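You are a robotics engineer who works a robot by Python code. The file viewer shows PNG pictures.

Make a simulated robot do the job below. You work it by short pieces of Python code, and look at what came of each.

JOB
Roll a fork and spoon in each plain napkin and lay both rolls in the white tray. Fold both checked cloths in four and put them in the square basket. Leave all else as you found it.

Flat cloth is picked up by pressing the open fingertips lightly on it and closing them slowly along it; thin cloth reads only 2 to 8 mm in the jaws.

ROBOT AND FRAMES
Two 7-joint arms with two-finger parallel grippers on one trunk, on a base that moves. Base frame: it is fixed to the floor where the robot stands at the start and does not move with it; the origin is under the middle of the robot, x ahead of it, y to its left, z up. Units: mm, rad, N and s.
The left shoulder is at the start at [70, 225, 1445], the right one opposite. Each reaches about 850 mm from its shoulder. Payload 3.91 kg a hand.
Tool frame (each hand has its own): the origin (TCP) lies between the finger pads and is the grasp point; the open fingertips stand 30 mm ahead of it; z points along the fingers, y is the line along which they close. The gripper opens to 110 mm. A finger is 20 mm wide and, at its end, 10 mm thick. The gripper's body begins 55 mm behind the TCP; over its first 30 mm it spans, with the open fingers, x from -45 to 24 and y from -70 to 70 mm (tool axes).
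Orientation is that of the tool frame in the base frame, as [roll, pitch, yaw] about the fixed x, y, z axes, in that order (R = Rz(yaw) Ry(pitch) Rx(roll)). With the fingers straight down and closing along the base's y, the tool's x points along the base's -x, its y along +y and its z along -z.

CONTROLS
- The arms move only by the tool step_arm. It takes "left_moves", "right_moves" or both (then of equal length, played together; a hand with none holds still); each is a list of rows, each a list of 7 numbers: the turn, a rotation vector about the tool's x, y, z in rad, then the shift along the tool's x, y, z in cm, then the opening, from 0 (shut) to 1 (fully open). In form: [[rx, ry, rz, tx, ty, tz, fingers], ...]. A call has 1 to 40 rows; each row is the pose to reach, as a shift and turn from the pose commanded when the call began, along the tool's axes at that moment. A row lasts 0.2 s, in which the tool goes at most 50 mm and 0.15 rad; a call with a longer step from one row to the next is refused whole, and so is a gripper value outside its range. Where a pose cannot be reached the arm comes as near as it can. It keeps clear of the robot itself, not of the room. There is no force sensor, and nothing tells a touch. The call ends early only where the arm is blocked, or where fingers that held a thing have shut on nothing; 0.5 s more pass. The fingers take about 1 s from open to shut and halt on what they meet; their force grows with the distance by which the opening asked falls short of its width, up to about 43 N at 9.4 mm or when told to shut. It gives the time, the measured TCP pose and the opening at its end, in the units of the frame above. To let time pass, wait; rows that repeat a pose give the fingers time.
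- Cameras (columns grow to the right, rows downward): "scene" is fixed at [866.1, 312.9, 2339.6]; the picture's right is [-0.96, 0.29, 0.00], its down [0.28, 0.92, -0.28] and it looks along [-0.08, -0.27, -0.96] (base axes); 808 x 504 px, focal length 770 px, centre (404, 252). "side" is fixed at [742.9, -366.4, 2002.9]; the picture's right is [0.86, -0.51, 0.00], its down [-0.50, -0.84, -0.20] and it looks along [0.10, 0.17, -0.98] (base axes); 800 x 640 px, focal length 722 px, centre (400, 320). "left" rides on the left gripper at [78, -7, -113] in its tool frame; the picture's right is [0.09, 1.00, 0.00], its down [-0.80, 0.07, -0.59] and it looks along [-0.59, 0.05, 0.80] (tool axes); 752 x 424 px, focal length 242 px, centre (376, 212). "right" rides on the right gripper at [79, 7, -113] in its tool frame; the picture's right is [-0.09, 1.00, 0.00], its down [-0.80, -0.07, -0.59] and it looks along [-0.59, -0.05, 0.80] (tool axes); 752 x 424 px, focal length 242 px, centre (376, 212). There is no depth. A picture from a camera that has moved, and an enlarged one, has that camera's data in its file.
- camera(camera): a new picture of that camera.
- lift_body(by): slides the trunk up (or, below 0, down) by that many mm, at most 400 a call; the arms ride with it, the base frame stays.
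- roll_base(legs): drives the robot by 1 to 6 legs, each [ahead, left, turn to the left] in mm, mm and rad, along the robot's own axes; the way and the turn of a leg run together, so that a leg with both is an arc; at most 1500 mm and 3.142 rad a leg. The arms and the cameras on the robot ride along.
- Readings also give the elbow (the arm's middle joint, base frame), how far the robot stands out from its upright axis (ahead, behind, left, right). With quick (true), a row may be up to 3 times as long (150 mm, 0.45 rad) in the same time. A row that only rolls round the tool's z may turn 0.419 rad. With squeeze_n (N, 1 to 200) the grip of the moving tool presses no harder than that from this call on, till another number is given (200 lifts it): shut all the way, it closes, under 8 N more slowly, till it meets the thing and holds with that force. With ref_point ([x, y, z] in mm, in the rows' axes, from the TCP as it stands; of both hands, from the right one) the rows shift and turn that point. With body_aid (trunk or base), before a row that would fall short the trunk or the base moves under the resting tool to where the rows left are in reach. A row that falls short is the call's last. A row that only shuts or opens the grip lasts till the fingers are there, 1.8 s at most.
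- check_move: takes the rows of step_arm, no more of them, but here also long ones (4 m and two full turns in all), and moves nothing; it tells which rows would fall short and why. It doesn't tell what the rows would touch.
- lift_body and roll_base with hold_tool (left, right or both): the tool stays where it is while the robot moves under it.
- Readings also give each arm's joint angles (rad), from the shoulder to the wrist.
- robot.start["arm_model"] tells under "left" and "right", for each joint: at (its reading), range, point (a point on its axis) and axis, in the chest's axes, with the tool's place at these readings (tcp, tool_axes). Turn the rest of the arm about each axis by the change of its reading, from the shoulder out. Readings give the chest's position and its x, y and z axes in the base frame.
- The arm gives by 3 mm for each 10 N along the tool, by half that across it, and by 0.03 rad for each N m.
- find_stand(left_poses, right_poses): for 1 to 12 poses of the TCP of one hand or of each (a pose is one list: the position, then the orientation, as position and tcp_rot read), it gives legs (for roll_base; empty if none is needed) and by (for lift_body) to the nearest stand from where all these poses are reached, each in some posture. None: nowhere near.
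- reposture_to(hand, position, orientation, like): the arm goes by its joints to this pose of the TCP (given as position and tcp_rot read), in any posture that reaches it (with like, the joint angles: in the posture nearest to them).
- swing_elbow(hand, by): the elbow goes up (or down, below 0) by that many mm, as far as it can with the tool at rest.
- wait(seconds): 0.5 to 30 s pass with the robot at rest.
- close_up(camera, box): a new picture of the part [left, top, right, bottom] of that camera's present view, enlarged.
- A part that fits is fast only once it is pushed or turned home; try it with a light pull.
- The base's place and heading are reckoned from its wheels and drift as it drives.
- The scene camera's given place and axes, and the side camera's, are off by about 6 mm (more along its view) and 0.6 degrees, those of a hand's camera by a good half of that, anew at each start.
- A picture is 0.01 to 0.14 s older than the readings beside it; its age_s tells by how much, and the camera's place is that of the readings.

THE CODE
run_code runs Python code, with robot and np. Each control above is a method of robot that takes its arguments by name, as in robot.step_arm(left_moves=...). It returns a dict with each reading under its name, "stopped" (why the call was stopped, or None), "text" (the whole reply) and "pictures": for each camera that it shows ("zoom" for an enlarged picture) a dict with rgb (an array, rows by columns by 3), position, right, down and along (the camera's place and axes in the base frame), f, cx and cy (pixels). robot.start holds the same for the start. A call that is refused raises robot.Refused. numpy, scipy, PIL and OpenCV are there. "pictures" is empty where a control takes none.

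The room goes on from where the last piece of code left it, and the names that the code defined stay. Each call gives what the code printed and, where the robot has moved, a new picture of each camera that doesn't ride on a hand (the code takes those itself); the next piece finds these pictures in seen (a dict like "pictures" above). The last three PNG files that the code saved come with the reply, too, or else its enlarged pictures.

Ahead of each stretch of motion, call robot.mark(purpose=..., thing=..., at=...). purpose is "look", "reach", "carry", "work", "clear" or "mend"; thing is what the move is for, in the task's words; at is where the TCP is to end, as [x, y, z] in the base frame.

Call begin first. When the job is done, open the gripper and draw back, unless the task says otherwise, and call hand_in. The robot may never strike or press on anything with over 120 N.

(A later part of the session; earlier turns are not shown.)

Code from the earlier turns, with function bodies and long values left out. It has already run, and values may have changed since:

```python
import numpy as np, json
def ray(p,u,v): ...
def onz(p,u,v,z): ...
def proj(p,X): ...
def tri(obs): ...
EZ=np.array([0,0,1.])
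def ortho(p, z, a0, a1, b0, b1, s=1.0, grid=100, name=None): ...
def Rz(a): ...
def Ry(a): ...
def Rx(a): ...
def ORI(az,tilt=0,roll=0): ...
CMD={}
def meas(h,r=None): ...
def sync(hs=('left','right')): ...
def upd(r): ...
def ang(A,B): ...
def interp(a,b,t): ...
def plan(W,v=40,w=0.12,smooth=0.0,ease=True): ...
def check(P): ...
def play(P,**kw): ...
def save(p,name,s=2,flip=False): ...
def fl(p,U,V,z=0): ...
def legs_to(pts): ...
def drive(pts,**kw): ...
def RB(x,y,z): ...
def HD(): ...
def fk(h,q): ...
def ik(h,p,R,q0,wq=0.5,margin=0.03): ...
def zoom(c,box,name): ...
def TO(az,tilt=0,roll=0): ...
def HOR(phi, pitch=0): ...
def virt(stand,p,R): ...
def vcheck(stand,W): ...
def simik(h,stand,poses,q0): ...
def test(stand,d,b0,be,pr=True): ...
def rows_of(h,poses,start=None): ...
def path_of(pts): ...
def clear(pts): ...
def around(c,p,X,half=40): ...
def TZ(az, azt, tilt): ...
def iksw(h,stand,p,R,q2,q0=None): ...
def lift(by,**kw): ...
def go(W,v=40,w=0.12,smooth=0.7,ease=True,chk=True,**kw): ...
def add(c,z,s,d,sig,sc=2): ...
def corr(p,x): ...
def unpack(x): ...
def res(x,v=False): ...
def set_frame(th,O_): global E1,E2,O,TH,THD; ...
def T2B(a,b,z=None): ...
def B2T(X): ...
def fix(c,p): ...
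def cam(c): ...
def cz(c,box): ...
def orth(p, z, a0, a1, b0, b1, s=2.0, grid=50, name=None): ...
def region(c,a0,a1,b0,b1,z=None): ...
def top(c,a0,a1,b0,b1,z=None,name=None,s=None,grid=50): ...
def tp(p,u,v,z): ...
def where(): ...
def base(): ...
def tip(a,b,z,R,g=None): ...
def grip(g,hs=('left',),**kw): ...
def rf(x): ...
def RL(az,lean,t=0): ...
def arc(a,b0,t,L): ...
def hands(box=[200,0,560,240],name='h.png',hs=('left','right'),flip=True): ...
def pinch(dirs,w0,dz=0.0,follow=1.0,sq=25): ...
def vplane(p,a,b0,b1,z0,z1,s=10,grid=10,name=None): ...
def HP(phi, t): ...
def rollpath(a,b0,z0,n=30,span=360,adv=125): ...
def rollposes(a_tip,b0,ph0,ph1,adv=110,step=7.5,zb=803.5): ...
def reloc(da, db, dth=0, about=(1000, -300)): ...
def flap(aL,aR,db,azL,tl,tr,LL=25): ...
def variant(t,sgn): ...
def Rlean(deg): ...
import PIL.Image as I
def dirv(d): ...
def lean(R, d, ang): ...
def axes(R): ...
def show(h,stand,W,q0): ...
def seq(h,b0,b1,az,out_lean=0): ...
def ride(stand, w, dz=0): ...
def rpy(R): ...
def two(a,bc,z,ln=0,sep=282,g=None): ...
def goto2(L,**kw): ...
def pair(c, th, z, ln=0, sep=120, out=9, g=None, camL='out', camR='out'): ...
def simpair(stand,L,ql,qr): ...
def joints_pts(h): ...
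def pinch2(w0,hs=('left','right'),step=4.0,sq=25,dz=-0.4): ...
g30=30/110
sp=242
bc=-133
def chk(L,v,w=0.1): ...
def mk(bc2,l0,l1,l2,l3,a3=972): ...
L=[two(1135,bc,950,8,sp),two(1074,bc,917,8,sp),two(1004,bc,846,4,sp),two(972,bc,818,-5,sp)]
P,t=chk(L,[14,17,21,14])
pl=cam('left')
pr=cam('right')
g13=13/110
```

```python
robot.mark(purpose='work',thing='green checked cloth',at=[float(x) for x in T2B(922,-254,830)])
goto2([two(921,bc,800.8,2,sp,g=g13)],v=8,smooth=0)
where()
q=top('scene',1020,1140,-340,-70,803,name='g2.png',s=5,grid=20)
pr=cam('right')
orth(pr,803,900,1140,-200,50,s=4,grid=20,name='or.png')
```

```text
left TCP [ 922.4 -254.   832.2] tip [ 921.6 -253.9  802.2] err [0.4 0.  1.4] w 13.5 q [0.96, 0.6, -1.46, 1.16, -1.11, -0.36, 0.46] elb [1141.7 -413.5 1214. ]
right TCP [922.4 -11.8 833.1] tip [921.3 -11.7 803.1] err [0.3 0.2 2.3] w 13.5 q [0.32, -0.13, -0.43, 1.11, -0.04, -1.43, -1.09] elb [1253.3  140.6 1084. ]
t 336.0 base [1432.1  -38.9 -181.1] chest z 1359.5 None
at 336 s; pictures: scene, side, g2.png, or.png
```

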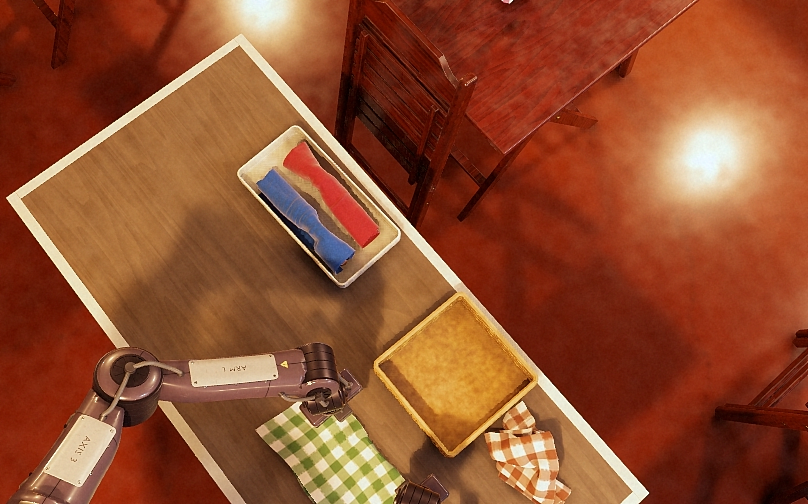

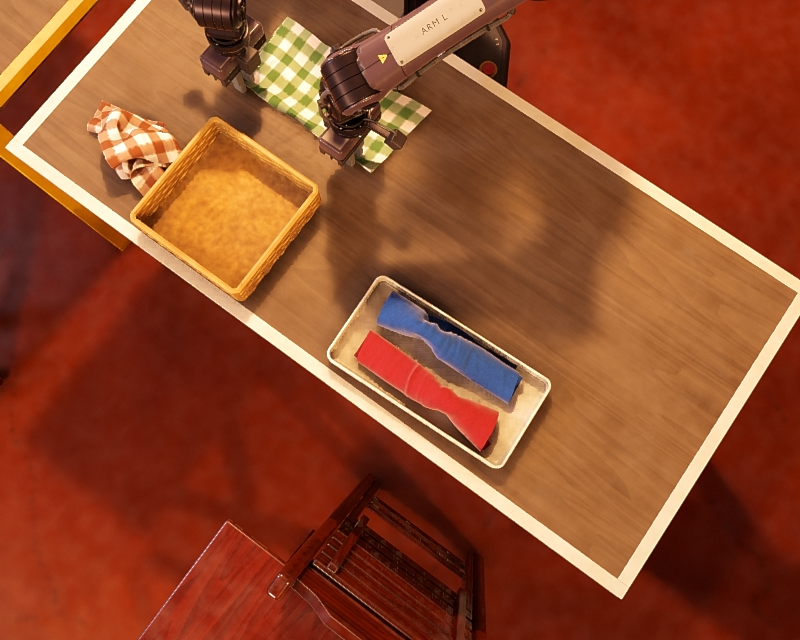

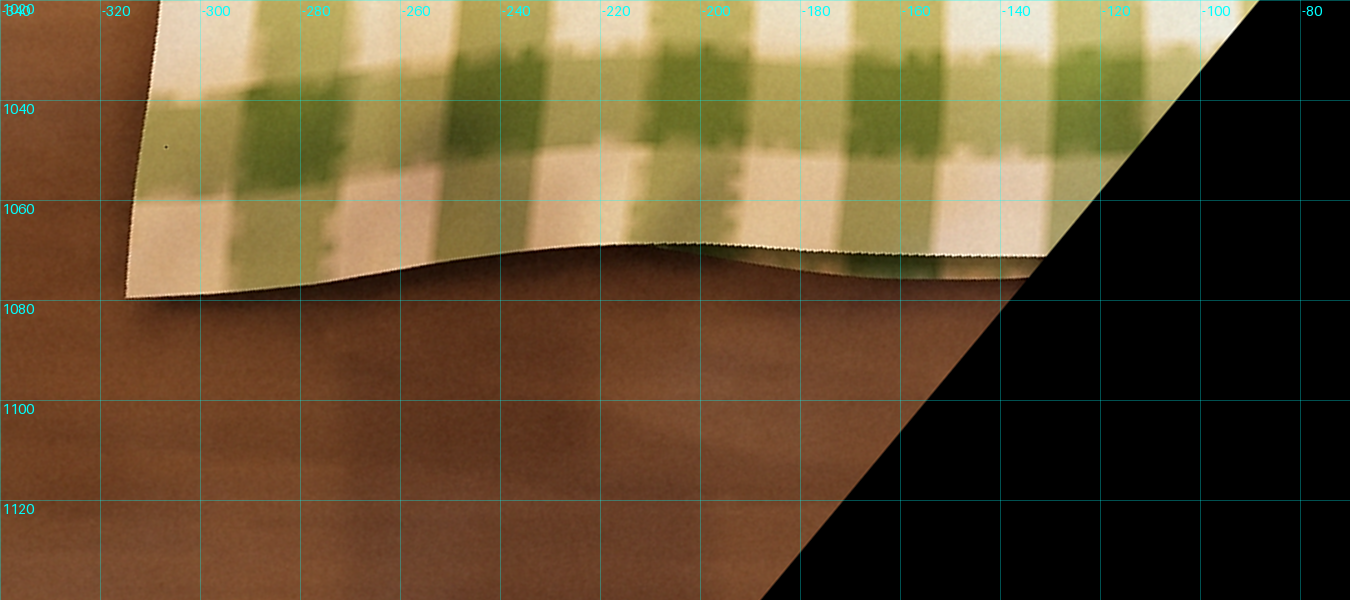

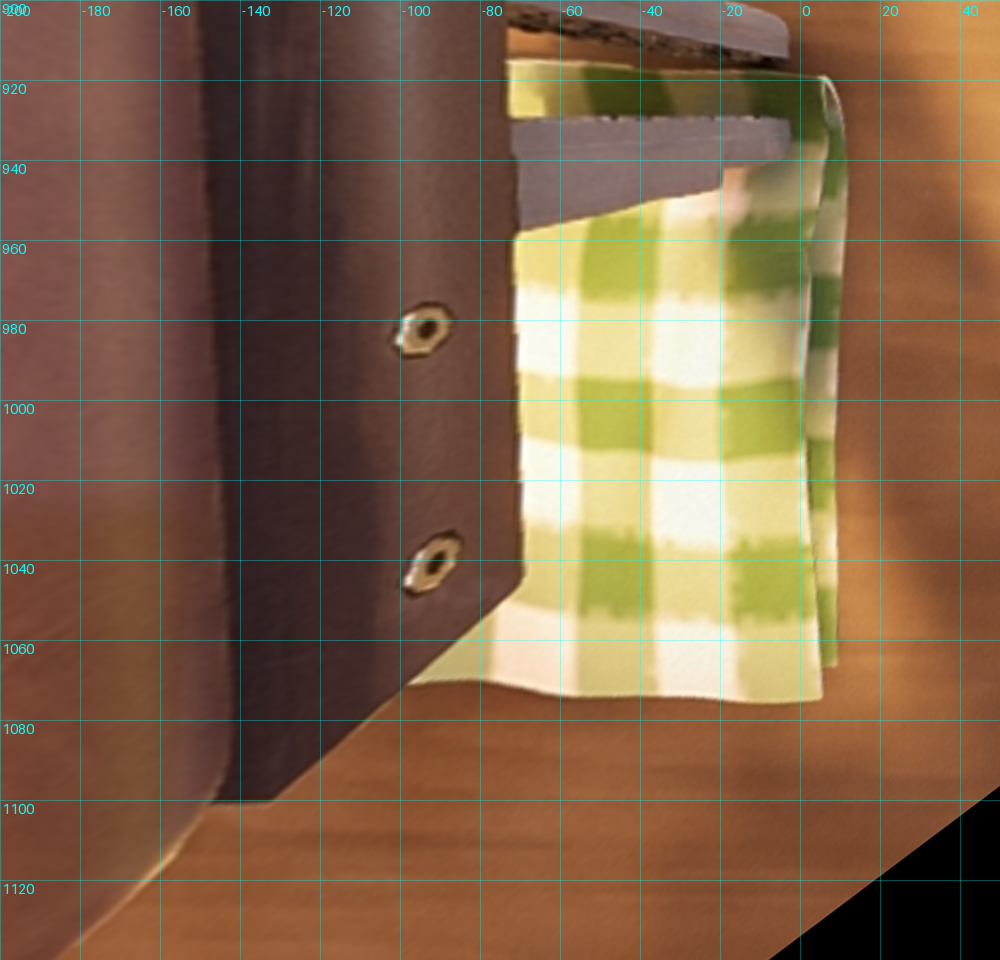

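```python
c3=(999,-150.5); th3=-1.2; sep3=138; g36=36/110
robot.mark(purpose='reach',thing='green checked cloth',at=[float(x) for x in T2B(930,-149,860)])
L=[two(921,bc,830,2,sp,g=g13),pair((985,-140),45,868,4,205,g=g30),pair(c3,th3,832,0,sep3,g=g36)]
P,t=chk(L,[20,35,30],w=0.14); print(t)
if t.startswith('every'):
    play(P); where()
    pl=cam('left'); pr=cam('right')
    orth(pl,805,880,1020,-330,30,s=4,grid=20,name='ol.png')
    orth(pr,802,1000,1120,-330,30,s=4,grid=20,name='or.png')
```

```text
every row is in reach
left TCP [ 924.5 -149.7  861.6] tip [ 929.1 -149.6  832. ] err [-0.9 -0.8 -0. ] w 34.2 q [1.2, 0.26, -1.77, 0.95, -1.24, -0.03, -0.86] elb [1083.3 -317.  1249. ]
right TCP [1072.3 -152.3  861.6] tip [1067.5 -152.   832. ] err [-0.4 -0.2 -0. ] w 34.5 q [0.17, -0.12, -1.1, 1.38, 0.62, -1.48, 0.5] elb [1306.9  132.9 1069. ]
t 339.9 base [1432.1  -38.9 -181.1] chest z 1359.1 None
at 340 s; pictures: scene, side, ol.png, or.png
```

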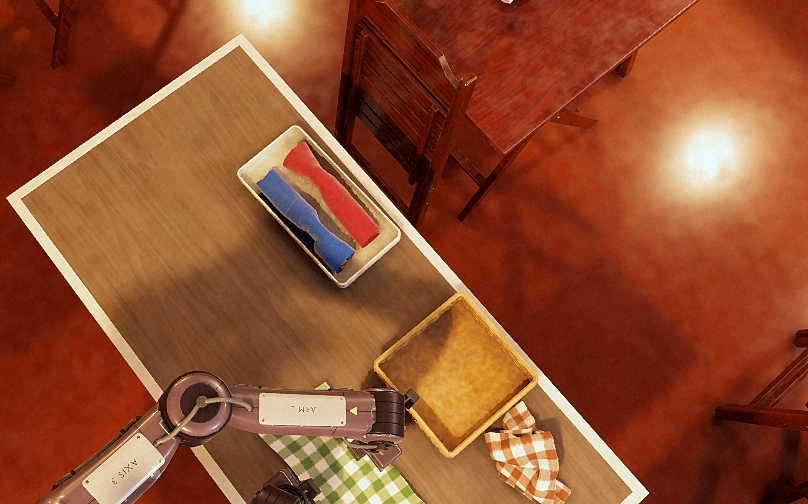

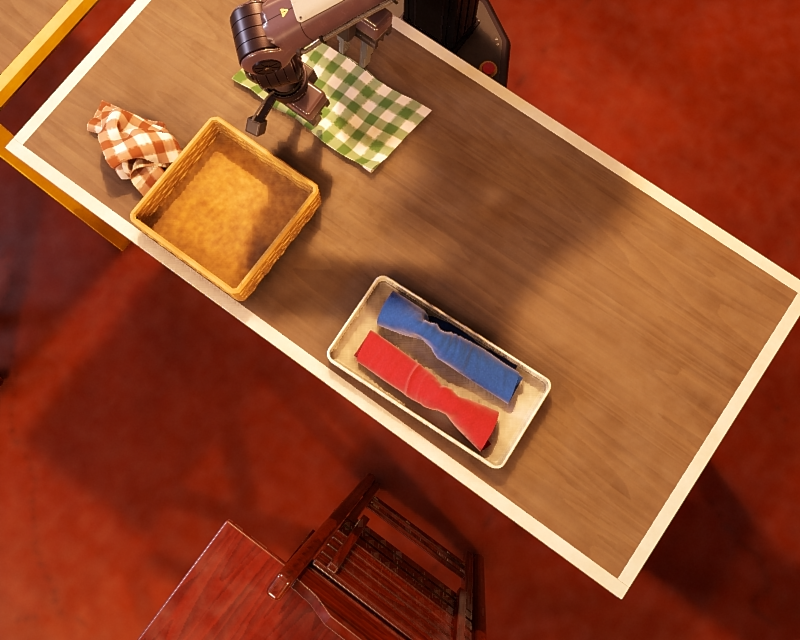

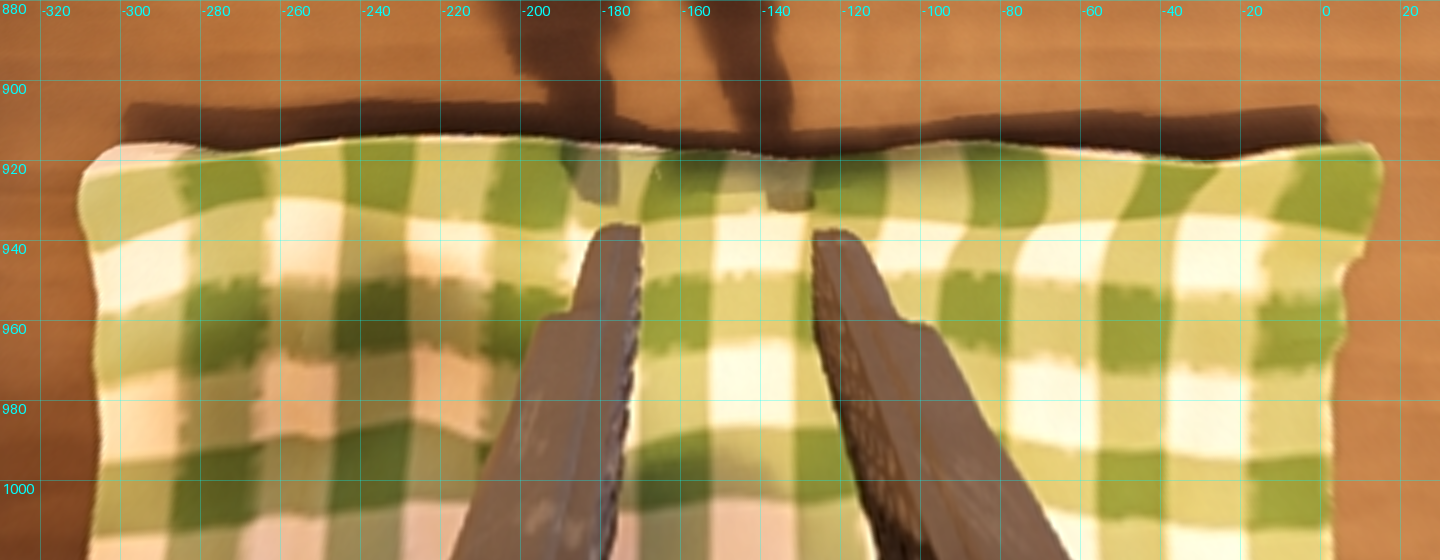

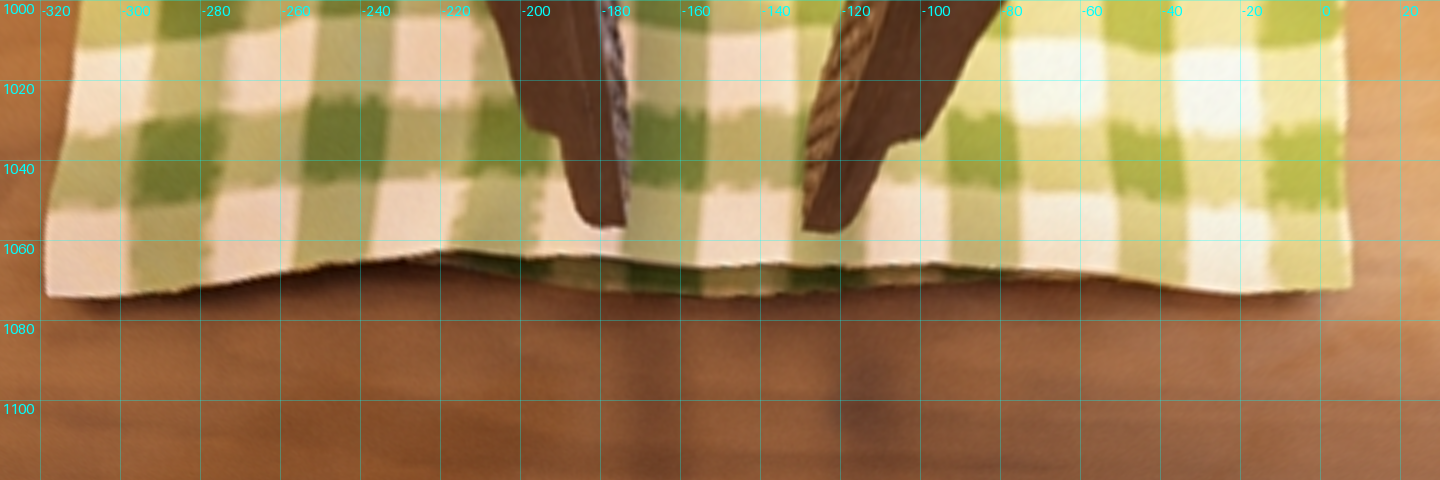

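```python
c3=(995.3,-152.5); th3=-1.65; sep3=138.6
robot.mark(purpose='work',thing='green checked cloth',at=[float(x) for x in T2B(926,-150,831)])
A=pair(c3,th3,810,0,sep3,g=g36); B=(pair(c3,th3,801.2,0,sep3,g=g36)[0],pair(c3,th3,800.6,0,sep3,g=g36)[1])
goto2([A,B],v=[12,5])
where()
hands([280,90,470,230],name='h0.png')
pinch2(35,step=4,dz=-0.3)
where()
hands([280,90,470,230])
```

```text
left TCP [ 921.  -150.4  832.6] tip [ 925.6 -150.5  803. ] err [-0.4 -0.1  1.8] w 34.2 q [1.15, 0.18, -1.81, 0.79, -1.19, 0.01, -0.94] elb [1086.8 -294.4 1235. ]
right TCP [1069.1 -155.   832.9] tip [1064.2 -154.8  803.3] err [-0.2 -0.4  2.7] w 34.5 q [0.17, -0.12, -1.06, 1.3, 0.32, -1.4, 0.76] elb [1305.5  134.6 1070. ]
t 341.5 base [1432.1  -38.9 -181.1] chest z 1359.9 None
left TCP [ 920.8 -150.6  832.4] tip [ 925.4 -150.8  802.8] err [-0.6 -0.2  1.9] w 0.0 q [1.16, 0.18, -1.81, 0.79, -1.19, 0.0, -0.94] elb [1086.3 -293.1 1235. ]
right TCP [1068.5 -155.8  832.8] tip [1063.7 -155.6  803.2] err [-0.7 -1.1  2.9] w 3.0 q [0.17, -0.12, -1.05, 1.3, 0.32, -1.4, 0.76] elb [1305.1  133.7 1070. ]
t 356.2 base [1432.1  -38.9 -181.1] chest z 1359.6 None
at 356 s; pictures: scene, side, h0.png, h.png
```

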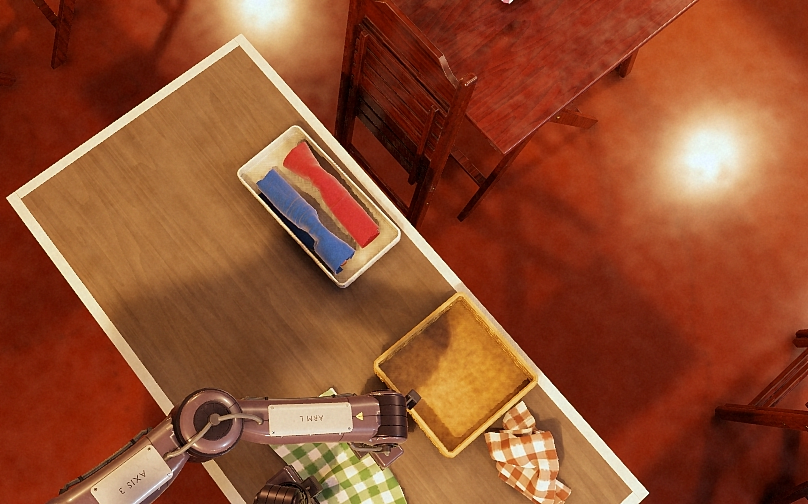

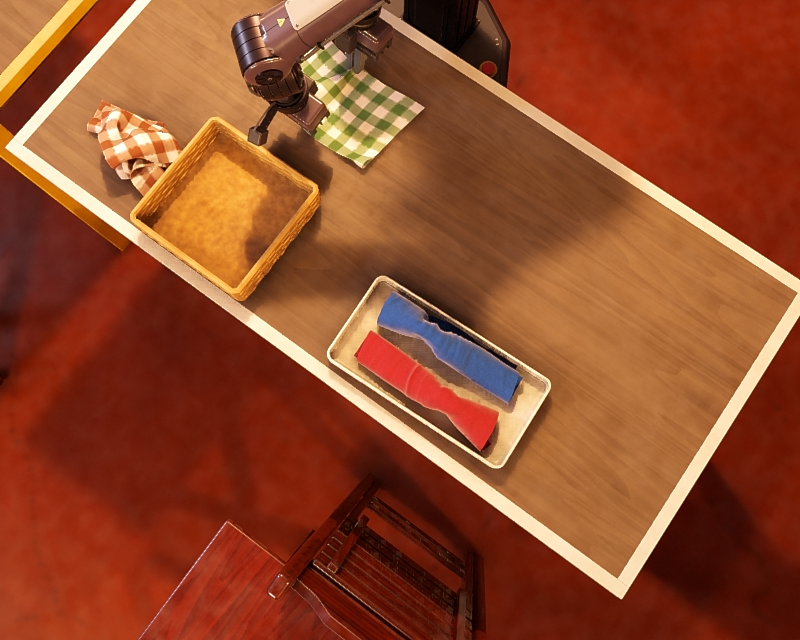

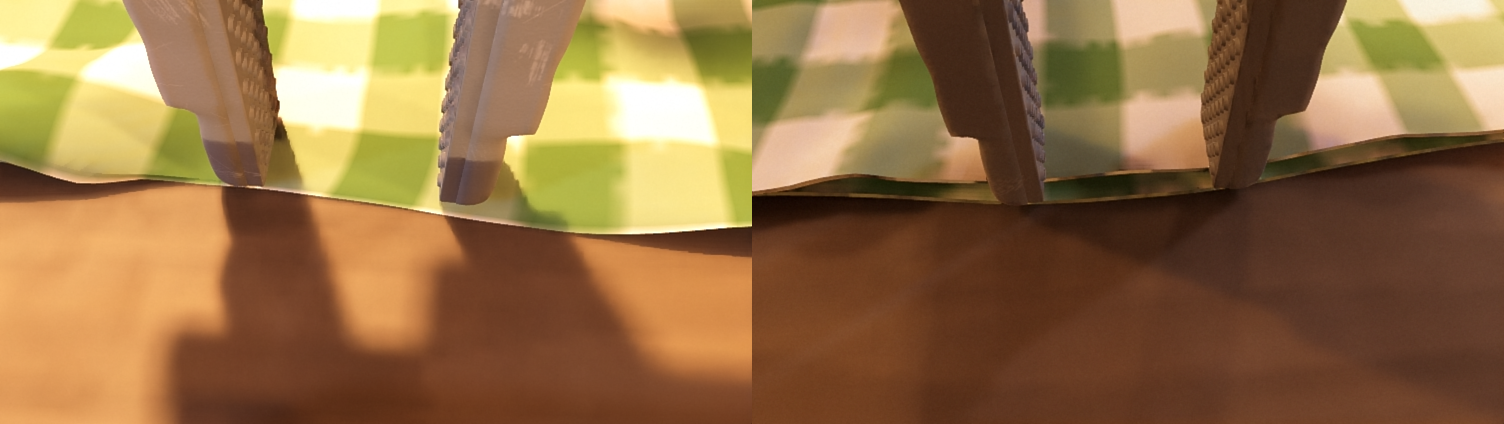

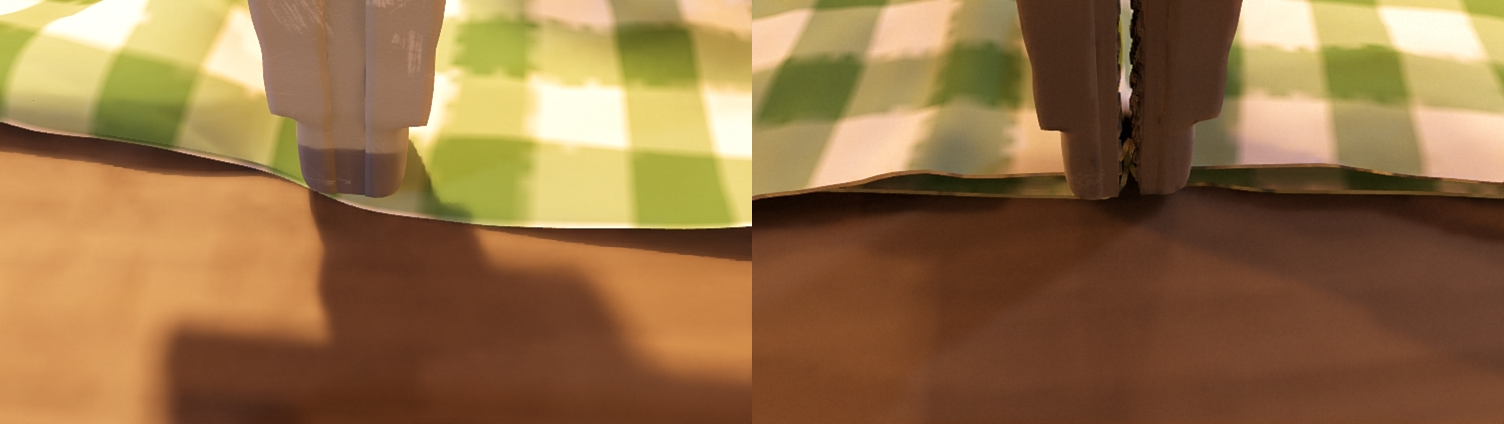

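```python
pl=cam('left'); pr=cam('right')
orth(pl,805,880,1020,-330,30,s=4,grid=20,name='ol.png')
orth(pr,802,960,1120,-330,30,s=4,grid=20,name='or.png')
z=cz('right',[345,130,415,200]); 
im=np.clip((z['rgb']/255.0)**0.55*255,0,255).astype(np.uint8); I.fromarray(im[::-1,::-1]).resize((1128,636),I.LANCZOS).save('a.png')
```

```text
at 356 s; pictures: ol.png, or.png, a.png
```

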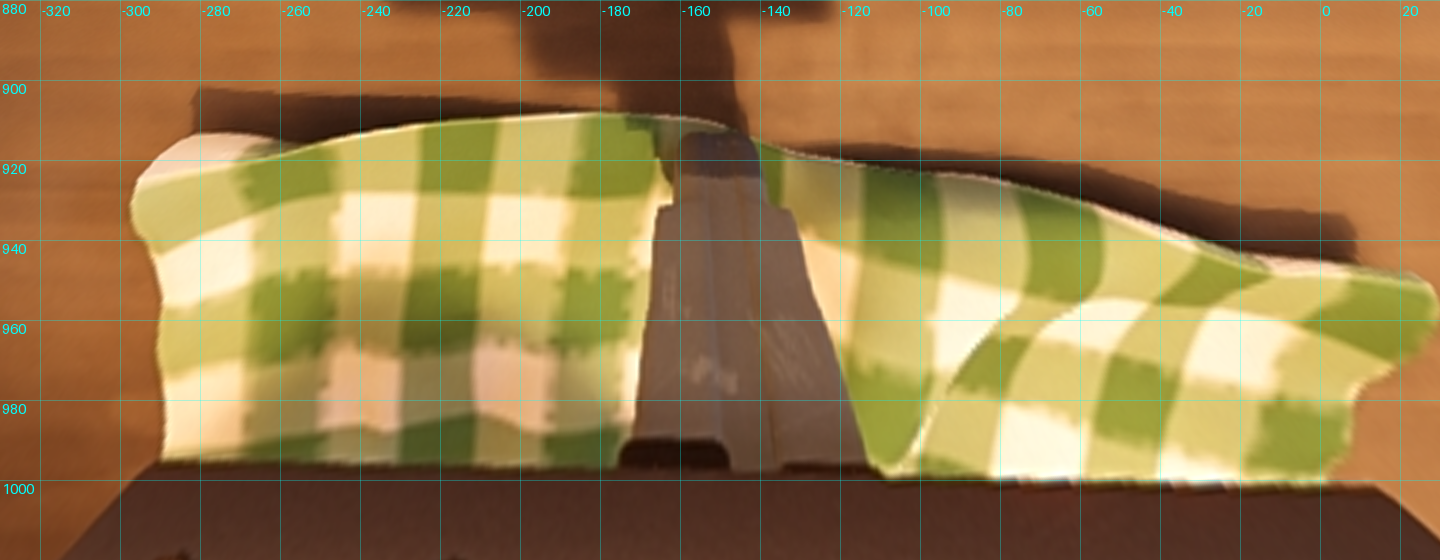

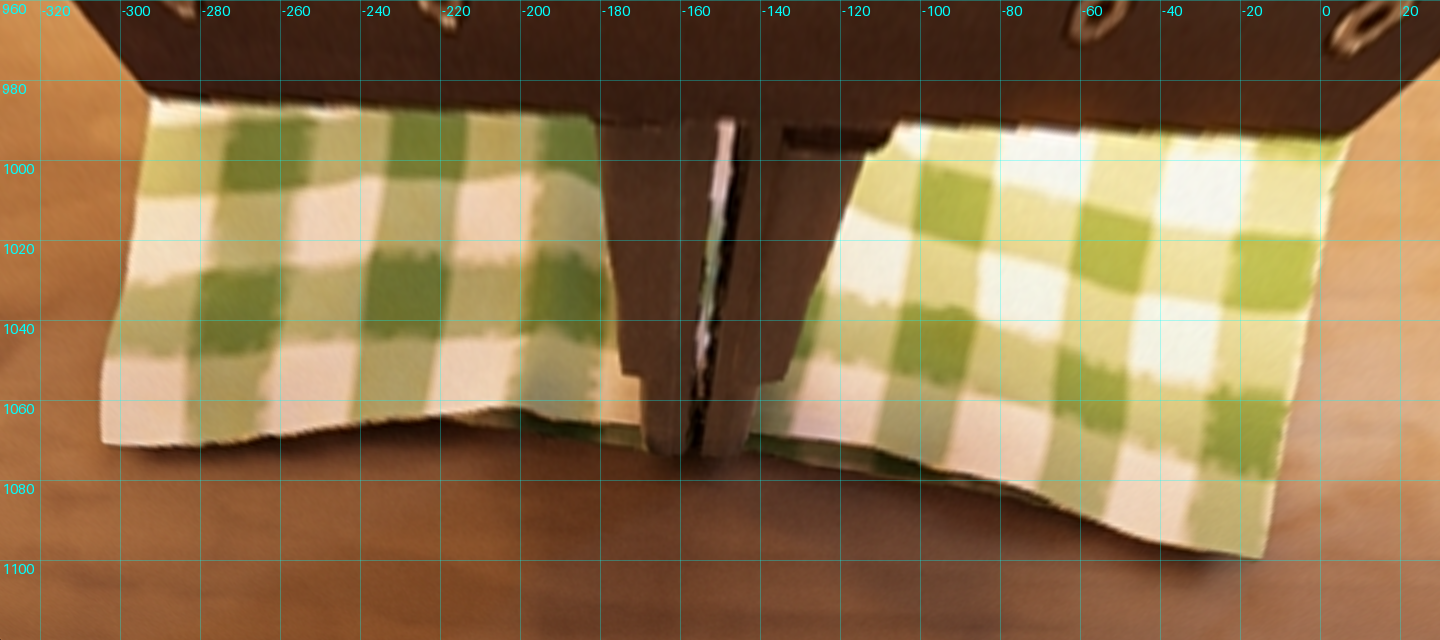

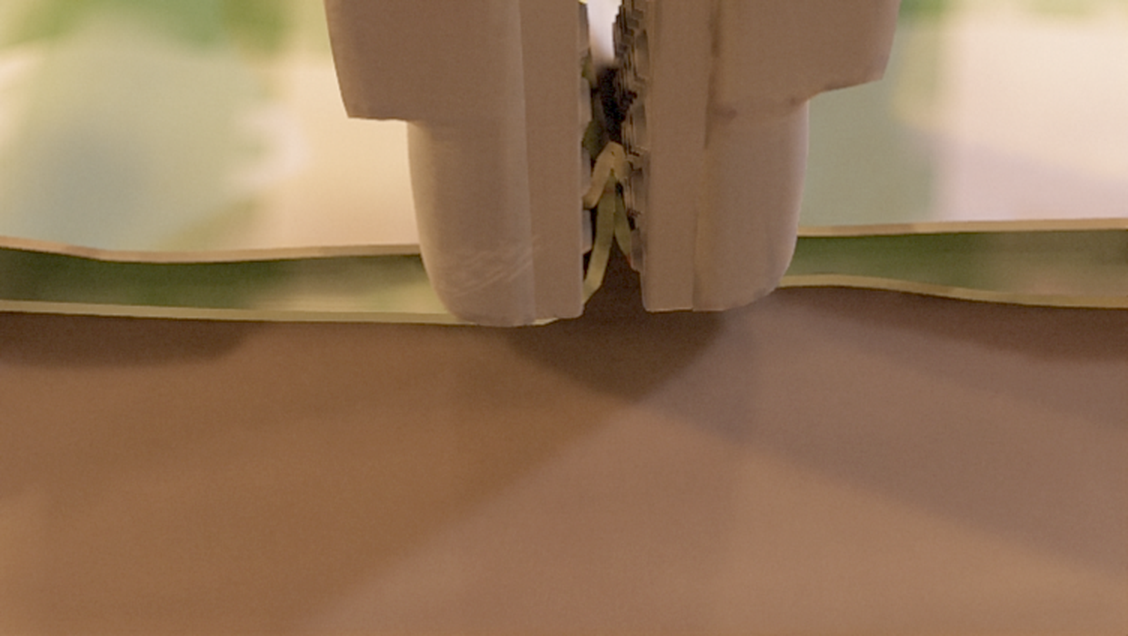

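```python
robot.mark(purpose='mend',thing='green checked cloth',at=[float(x) for x in T2B(940,-134,850)])
RLp=lean(TO(-8),172,8); g42=42/110
go({'left':[tip(926,-150.5,818,CMD['left'][1],0),tip(940,-134,828,RLp,g42)]},v=[9,7])
where()
pl=cam('left')
orth(pl,806,880,1020,-330,40,s=4,grid=20,name='ol.png')
hands([230,20,520,230],hs=('left',))
```

```text
left TCP [ 935.1 -133.8  858.2] tip [ 939.2 -134.1  828.5] err [-0.8 -0.3  0.5] w 42.2 q [1.2, 0.24, -1.79, 1.0, -1.22, -0.05, -0.92] elb [1083.5 -311.6 1248. ]
right TCP [1068.6 -155.6  832.8] tip [1063.8 -155.5  803.2] err [-0.7 -0.9  2.9] w 3.0 q [0.17, -0.11, -1.05, 1.3, 0.32, -1.4, 0.76] elb [1305.5  134.6 1069. ]
t 357.9 base [1432.1  -38.9 -181.1] chest z 1359.6 None
at 358 s; pictures: scene, side, ol.png, h.png
```

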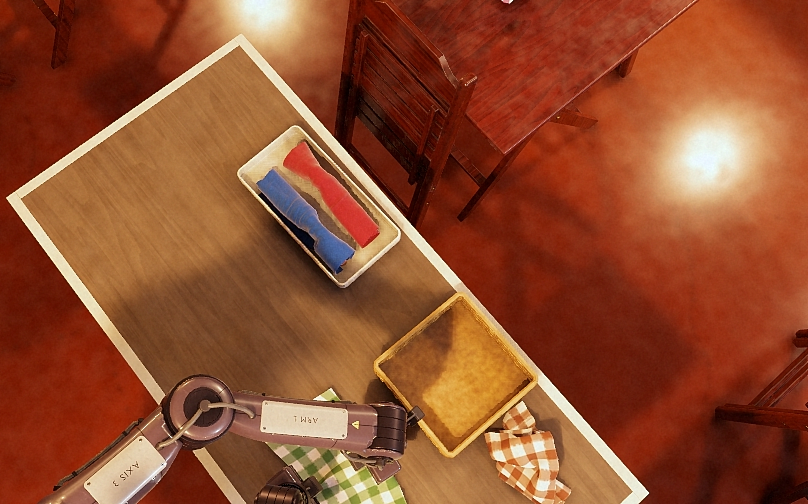

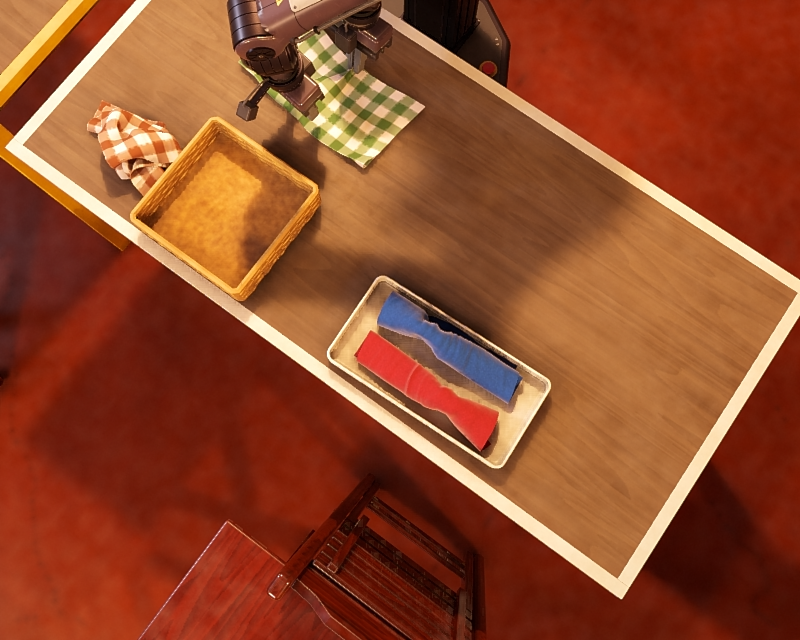

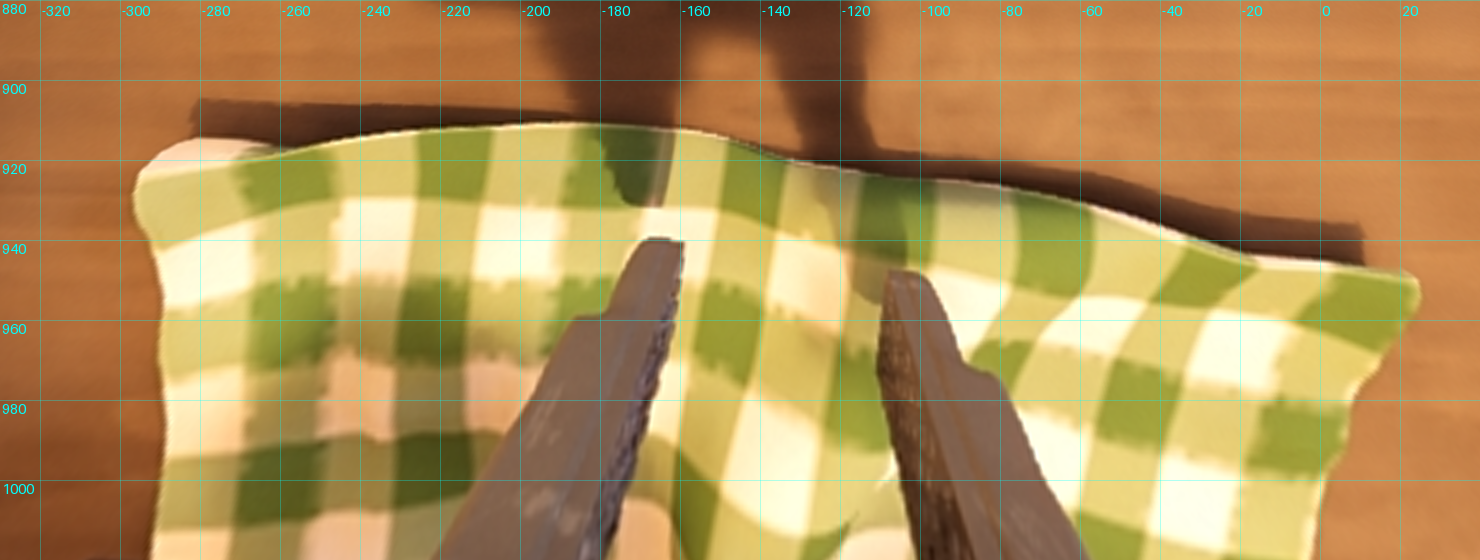

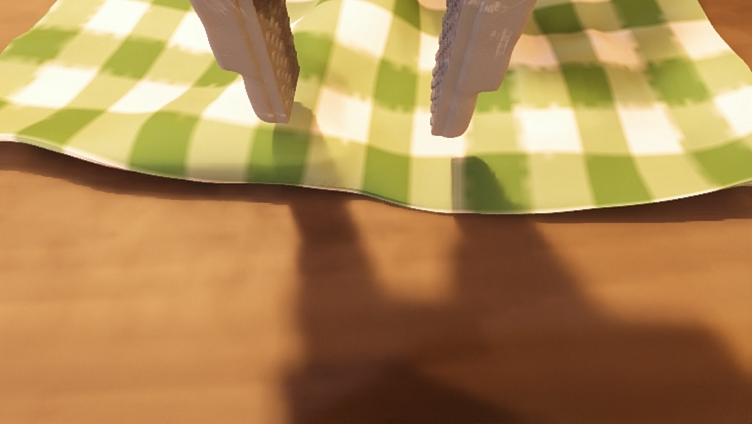

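```python
robot.mark(purpose='work',thing='green checked cloth',at=[float(x) for x in T2B(944,-137,831)])
RLp=lean(TO(-9),171,6)
go({'left':[tip(944,-137.3,811,RLp,g42),tip(944,-137.3,800.6,RLp,g42)]},v=[12,5])
where()
pinch2(42,hs=('left',),step=4,dz=-0.7)
where()
hands([230,20,520,230])
```

```text
left TCP [ 940.6 -136.9  832.6] tip [ 943.6 -137.4  802.8] err [-0.3 -0.1  2.2] w 42.2 q [1.16, 0.24, -1.82, 1.0, -1.14, -0.1, -0.94] elb [1089. -314. 1236.]
right TCP [1068.9 -155.5  832.8] tip [1064.  -155.4  803.2] err [-0.4 -0.8  2.9] w 3.0 q [0.17, -0.11, -1.05, 1.3, 0.32, -1.4, 0.76] elb [1305.5  134.6 1070. ]
t 359.0 base [1432.1  -38.9 -181.1] chest z 1359.7 None
left TCP [ 940.4 -135.8  832.8] tip [ 943.3 -136.   802.9] err [-0.5  1.   3.1] w 2.5 q [1.16, 0.25, -1.81, 1.0, -1.14, -0.09, -0.94] elb [1088.6 -315.  1236. ]
right TCP [1068.7 -155.4  832.8] tip [1063.8 -155.3  803.2] err [-0.6 -0.8  2.9] w 3.0 q [0.17, -0.12, -1.05, 1.3, 0.32, -1.4, 0.76] elb [1305.5  134.6 1070. ]
t 368.6 base [1432.1  -38.9 -181.1] chest z 1359.6 None
at 369 s; pictures: scene, side, h.png
```

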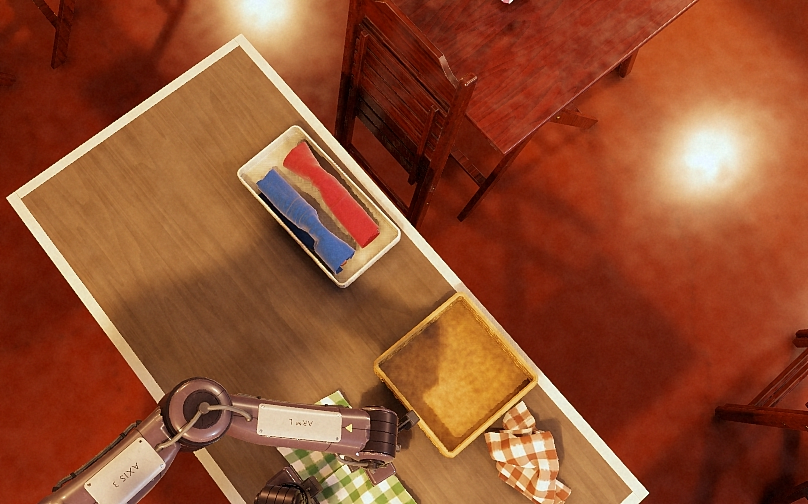

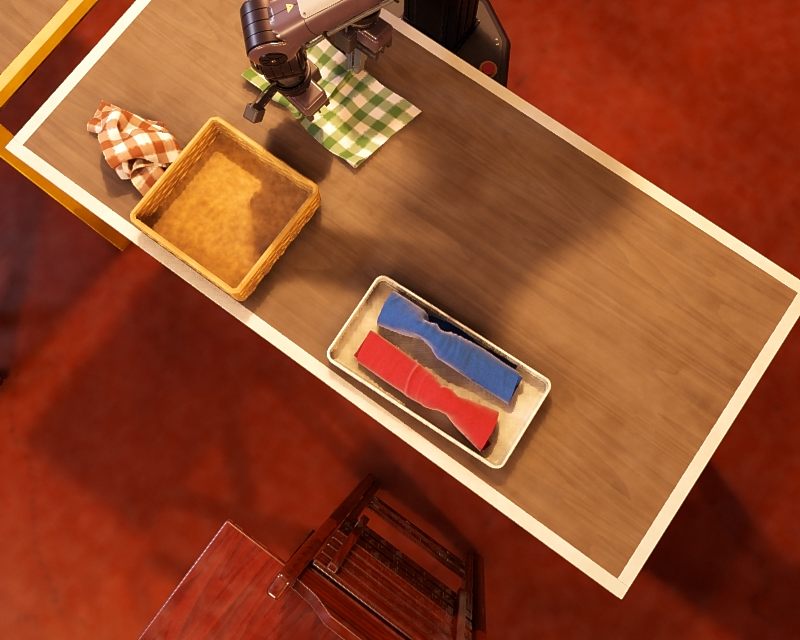

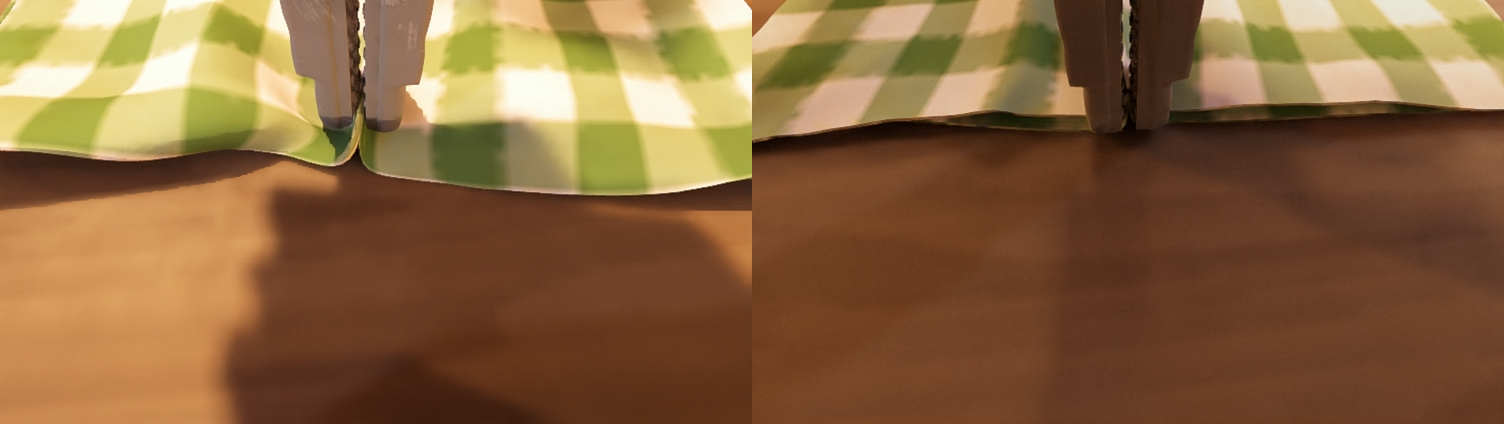

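```python
sep4=122.5
def pk(c,th,z,ln=0,g=None,out=8,sep=None,dzr=3):
    l,r_=pair(c,th,z,ln,sep or sep4,out,g)
    return l,(r_[0]+EZ*dzr,r_[1],r_[2])
Lup=[pk((1004.3,-146),-8.1,830),pk((1004,-146),-8,935),pk((1006,-135),10,975,3),pk((1012,-90),55,1010,8),pk((1015,-47),89,1022,12)]
P,t=chk(Lup,[14,24,22,25,25],w=0.12); print(t)
S3=(1340,-147,180)
Lb=[pk((923,-147),90,1022,12),pk((750,-147.5),90,1025,18),pk((585,-147.5),90,1015,24),pk((590,-147.5),90,975,24),pk((660,-147.5),90,925,22),pk((725,-147.5),90,858,18),pk((772,-147.5),90,822,15)]
print(vcheck(S3+(1359,),{'left':[x[0][:2] for x in Lb],'right':[x[1][:2] for x in Lb]}))
simpair(S3+(1359,),Lb,[0.9,0.5,-1.3,1.6,-1.2,-0.4,0.8],[0.2,0,-0.5,1.8,0,-1.8,-1])
print(clear([S3]))
```

```text
left hand would fall short: row 21 (row 21: the arm would meet the other arm; short by 10.0 mm and 0.105 rad; another posture of the arm reaches the last pose; with body_aid the robot looks for a place from which the rows are in reach)
right hand would fall short: row 13, 14, 15, 16, 17, 18, 19, 20, 21 (row 13: the arm would meet the robot's body; short by 14.0 mm and 0.122 rad; another posture of the arm reaches the last pose; with body_aid the robot looks for a place from which the rows are in reach)
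every row is in reach
L [1.31, 0.63, -1.46, 2.03, -1.44, -0.38, 1.33] 0.0 [1028.0, -531.0, 1297.0]  R [-0.02, -0.05, -0.4, 2.14, 0.0, -1.9, -1.2] 0.0 [1261.0, 57.0, 1060.0]
L [1.41, 0.46, -1.51, 1.43, -1.23, -0.31, 0.87] 0.0 [1000.0, -487.0, 1316.0]  R [0.4, -0.16, -0.22, 1.59, -0.03, -1.69, -1.31] 0.0 [1140.0, 26.0, 1096.0]
L [1.5, -0.07, -2.01, 0.38, -0.89, 0.27, 0.62] 0.2 [977.0, -331.0, 1331.0]  R [0.93, -0.19, -0.09, 0.73, -0.05, -1.24, -1.35] 0.1 [1026.0, 21.0, 1200.0]
L [1.42, -0.11, -2.06, 0.3, -0.82, 0.28, 0.63] 0.0 [982.0, -321.0, 1307.0]  R [0.9, -0.19, -0.1, 0.67, -0.05, -1.15, -1.36] 0.0 [1030.0, 22.0, 1193.0]
L [1.44, 0.17, -2.0, 0.9, -0.76, -0.01, 0.8] 0.0 [979.0, -405.0, 1312.0]  R [0.59, -0.16, -0.16, 1.03, -0.04, -1.24, -1.34] 0.0 [1092.0, 27.0, 1125.0]
L [1.34, 0.23, -2.03, 1.04, -0.71, -0.09, 0.84] 0.0 [987.0, -422.0, 1284.0]  R [0.39, -0.14, -0.19, 1.14, -0.03, -1.22, -1.34] 0.0 [1141.0, 32.0, 1094.0]
L [1.28, 0.26, -2.05, 1.12, -0.69, -0.14, 0.88] 0.0 [994.0, -432.0, 1268.0]  R [0.27, -0.13, -0.21, 1.21, -0.03, -1.22, -1.33] 0.0 [1175.0, 35.0, 1079.0]
legNR 801; legFR 1034; legNL 326; D2foot 1689; chair3 1713; chair1 945; yleg 440; [1340. -147. -180.]
None
at 369 s; pictures: scene, side
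```

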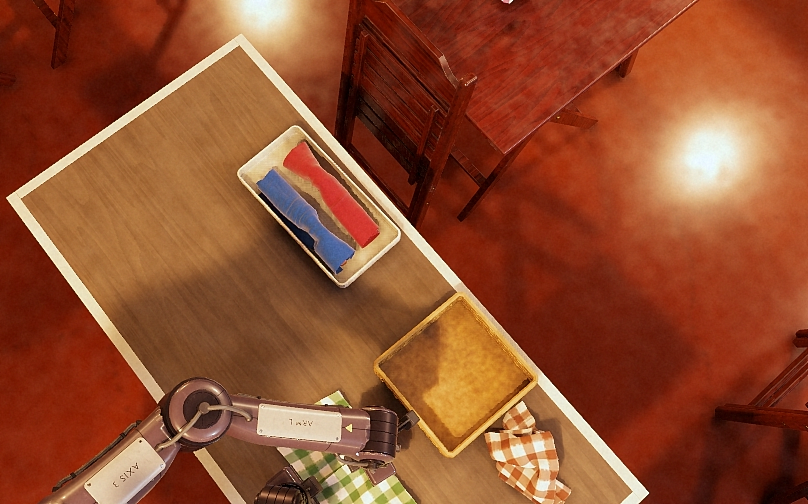

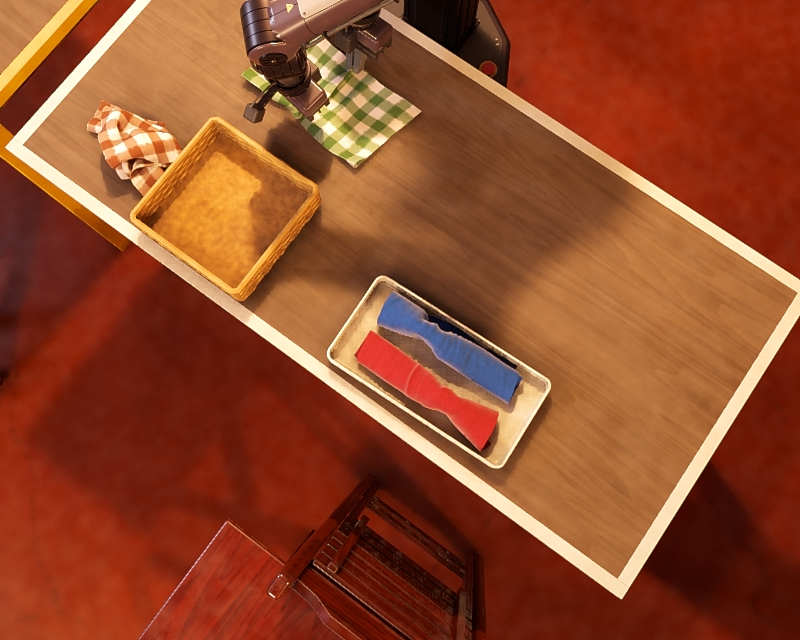

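```python
cands={
'a':[pk((1004.3,-146),-8.1,830),pk((1004,-146),-8,935),pk((1004,-110),0,962,0),pk((1000,-50),40,965,8),pk((1000,-47),89,970,16),pk((1000,-47),89,1022,18)],
'b':[pk((1004.3,-146),-8.1,830),pk((1000,-140),-8,935),pk((985,-100),5,962,0),pk((975,-50),45,965,10),pk((975,-47),89,985,18)],
'c':[pk((1004.3,-146),-8.1,830),pk((1004,-140),-8,935),pk((1015,-90),0,962,0),pk((1020,-30),45,965,10),pk((1015,-47),89,985,20)],
'd':[pk((1004.3,-146),-8.1,830),pk((1004,-140),-8,935),pk((1004,-90),-5,960,-4),pk((1000,-20),40,962,6),pk((990,-47),89,975,18)],
}
for k,L in cands.items():
    P,t=chk(L,[14,24]+[24]*(len(L)-2),w=0.12); print(k,len(P['left']),t[:330])
```

```text
a 26 right hand would fall short: row 14, 15, 16, 17, 18, 19, 20, 21, 22, 23, 24, 25, 26 (row 14: the arm would meet the robot's body; short by 7.0 mm and 0.052 rad; another posture of the arm reaches the last pose; with body_aid the robot looks for a place from which the rows are in reach)
b 23 right hand would fall short: row 14, 15, 16, 17, 18, 19, 20, 21, 22, 23 (row 14: the arm would meet the robot's body; short by 15.0 mm and 0.122 rad; another posture of the arm reaches the last pose; with body_aid the robot looks for a place from which the rows are in reach)
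c 24 right hand would fall short: row 15, 16, 17, 18, 19, 20, 21, 22, 23, 24 (row 15: the arm would meet the robot's body; short by 15.0 mm and 0.122 rad; another posture of the arm reaches the last pose; with body_aid the robot looks for a place from which the rows are in reach)
d 25 right hand would fall short: row 15, 16, 17, 18, 19, 20, 21, 22, 23, 24, 25 (row 15: the arm would meet the robot's body; short by 16.0 mm and 0.105 rad; another posture of the arm reaches the last pose; with body_aid the robot looks for a place from which the rows are in reach)
at 369 s; pictures: scene, side
```

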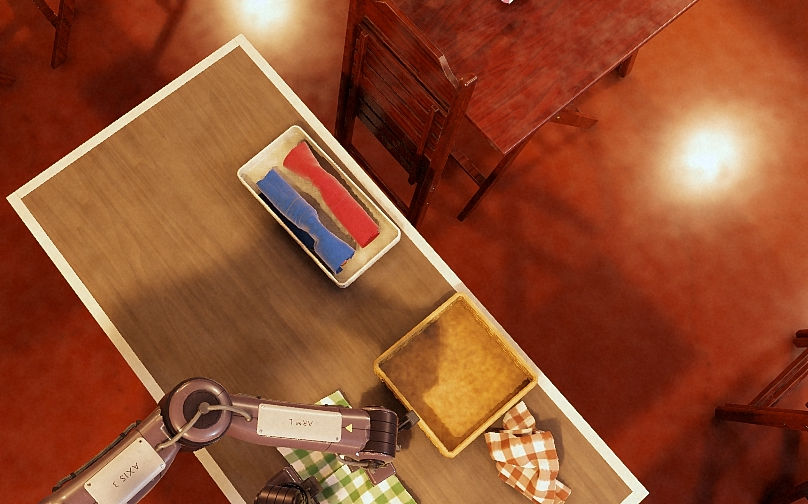

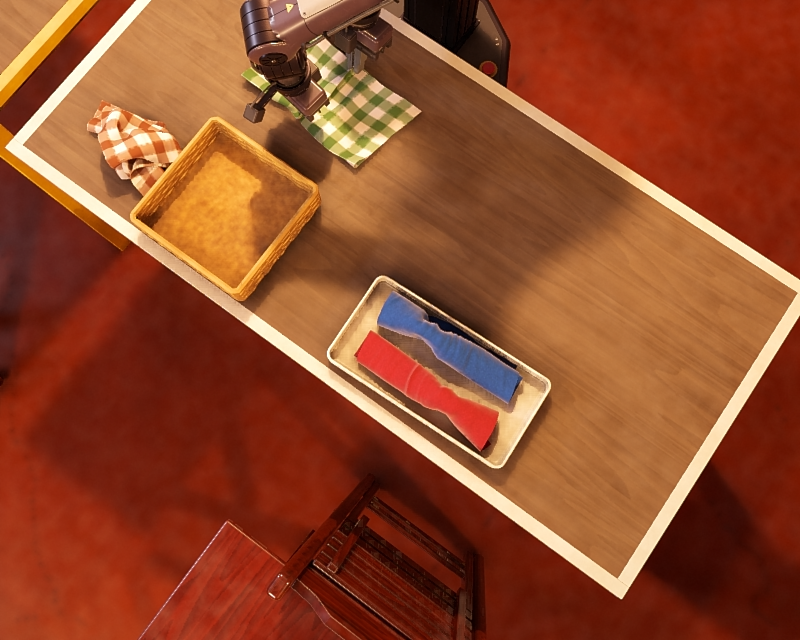

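```python
base0=[pk((1004.3,-146),-8.1,830),pk((1004,-146),-8,935)]
cands={
'a':(base0+[pk((1004,-110),0,962,0),pk((1000,-50),40,965,8),pk((1000,-47),89,970,16)],0.065),
'b':(base0+[pk((1004,-90),-5,962,0),pk((1010,10),30,965,4),pk((1010,30),89,970,14)],0.12),
'c':(base0+[pk((1020,-110),0,962,0),pk((1060,-50),40,965,4),pk((1060,-47),89,970,12)],0.12),
'd':(base0+[pk((1004,-110),0,962,-5),pk((1000,-50),40,965,-5),pk((1000,-47),89,970,4)],0.12),
'e':(base0+[pk((1004,-110),0,962,0,out=14),pk((1000,-50),40,965,4,out=16),pk((1000,-47),89,970,12,out=14)],0.12),
'f':(base0+[pk((1004,-146),0,962,0),pk((1000,-146),45,965,4),pk((1000,-146),89,970,12)],0.12),
}
for k,(L,w_) in cands.items():
    P,t=chk(L,[14,24]+[30]*(len(L)-2),w=w_); print(k,len(P['left']),t[:230])
```

```text
a 35 right hand would fall short: row 17, 18, 19, 20, 21, 22, 23, 24, 25, 26, 27, 28, 29, 30, 31, 32, 33, 34, 35 (row 17: the arm would meet the robot's body; short by 9.0 mm and 0.07 rad; another posture of the arm reaches the last po
b 24 right hand would fall short: row 13, 14, 15, 16, 17, 18, 19, 20, 21, 22 (row 13: the arm would meet the robot's body; short by 8.0 mm and 0.035 rad; another posture of the arm reaches the last pose; with body_aid the robot looks f
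c 23 right hand would fall short: row 14, 15, 16, 17, 18, 19, 20, 21, 22, 23 (row 14: the arm would meet the robot's body; short by 15.0 mm and 0.105 rad; another posture of the arm reaches the last pose; with body_aid the robot looks 
d 23 right hand would fall short: row 13, 14, 15, 16, 17, 18, 19, 20, 21, 22, 23 (row 13: the arm would meet the robot's body; short by 17.0 mm and 0.122 rad; another posture of the arm reaches the last pose; with body_aid the robot lo
e 23 right hand would fall short: row 15, 16, 17, 18, 19, 20, 21, 22, 23 (row 15: the arm would meet the robot's body; short by 12.0 mm and 0.087 rad; another posture of the arm reaches the last pose; with body_aid the robot looks for 
f 22 right hand would fall short: row 13, 14, 15, 16, 17, 18, 19, 20, 21, 22 (row 13: the arm would meet the robot's body; short by 3.0 mm and 0.052 rad; another posture of the arm reaches the last pose; with body_aid the robot looks f
at 369 s; pictures: scene, side
```

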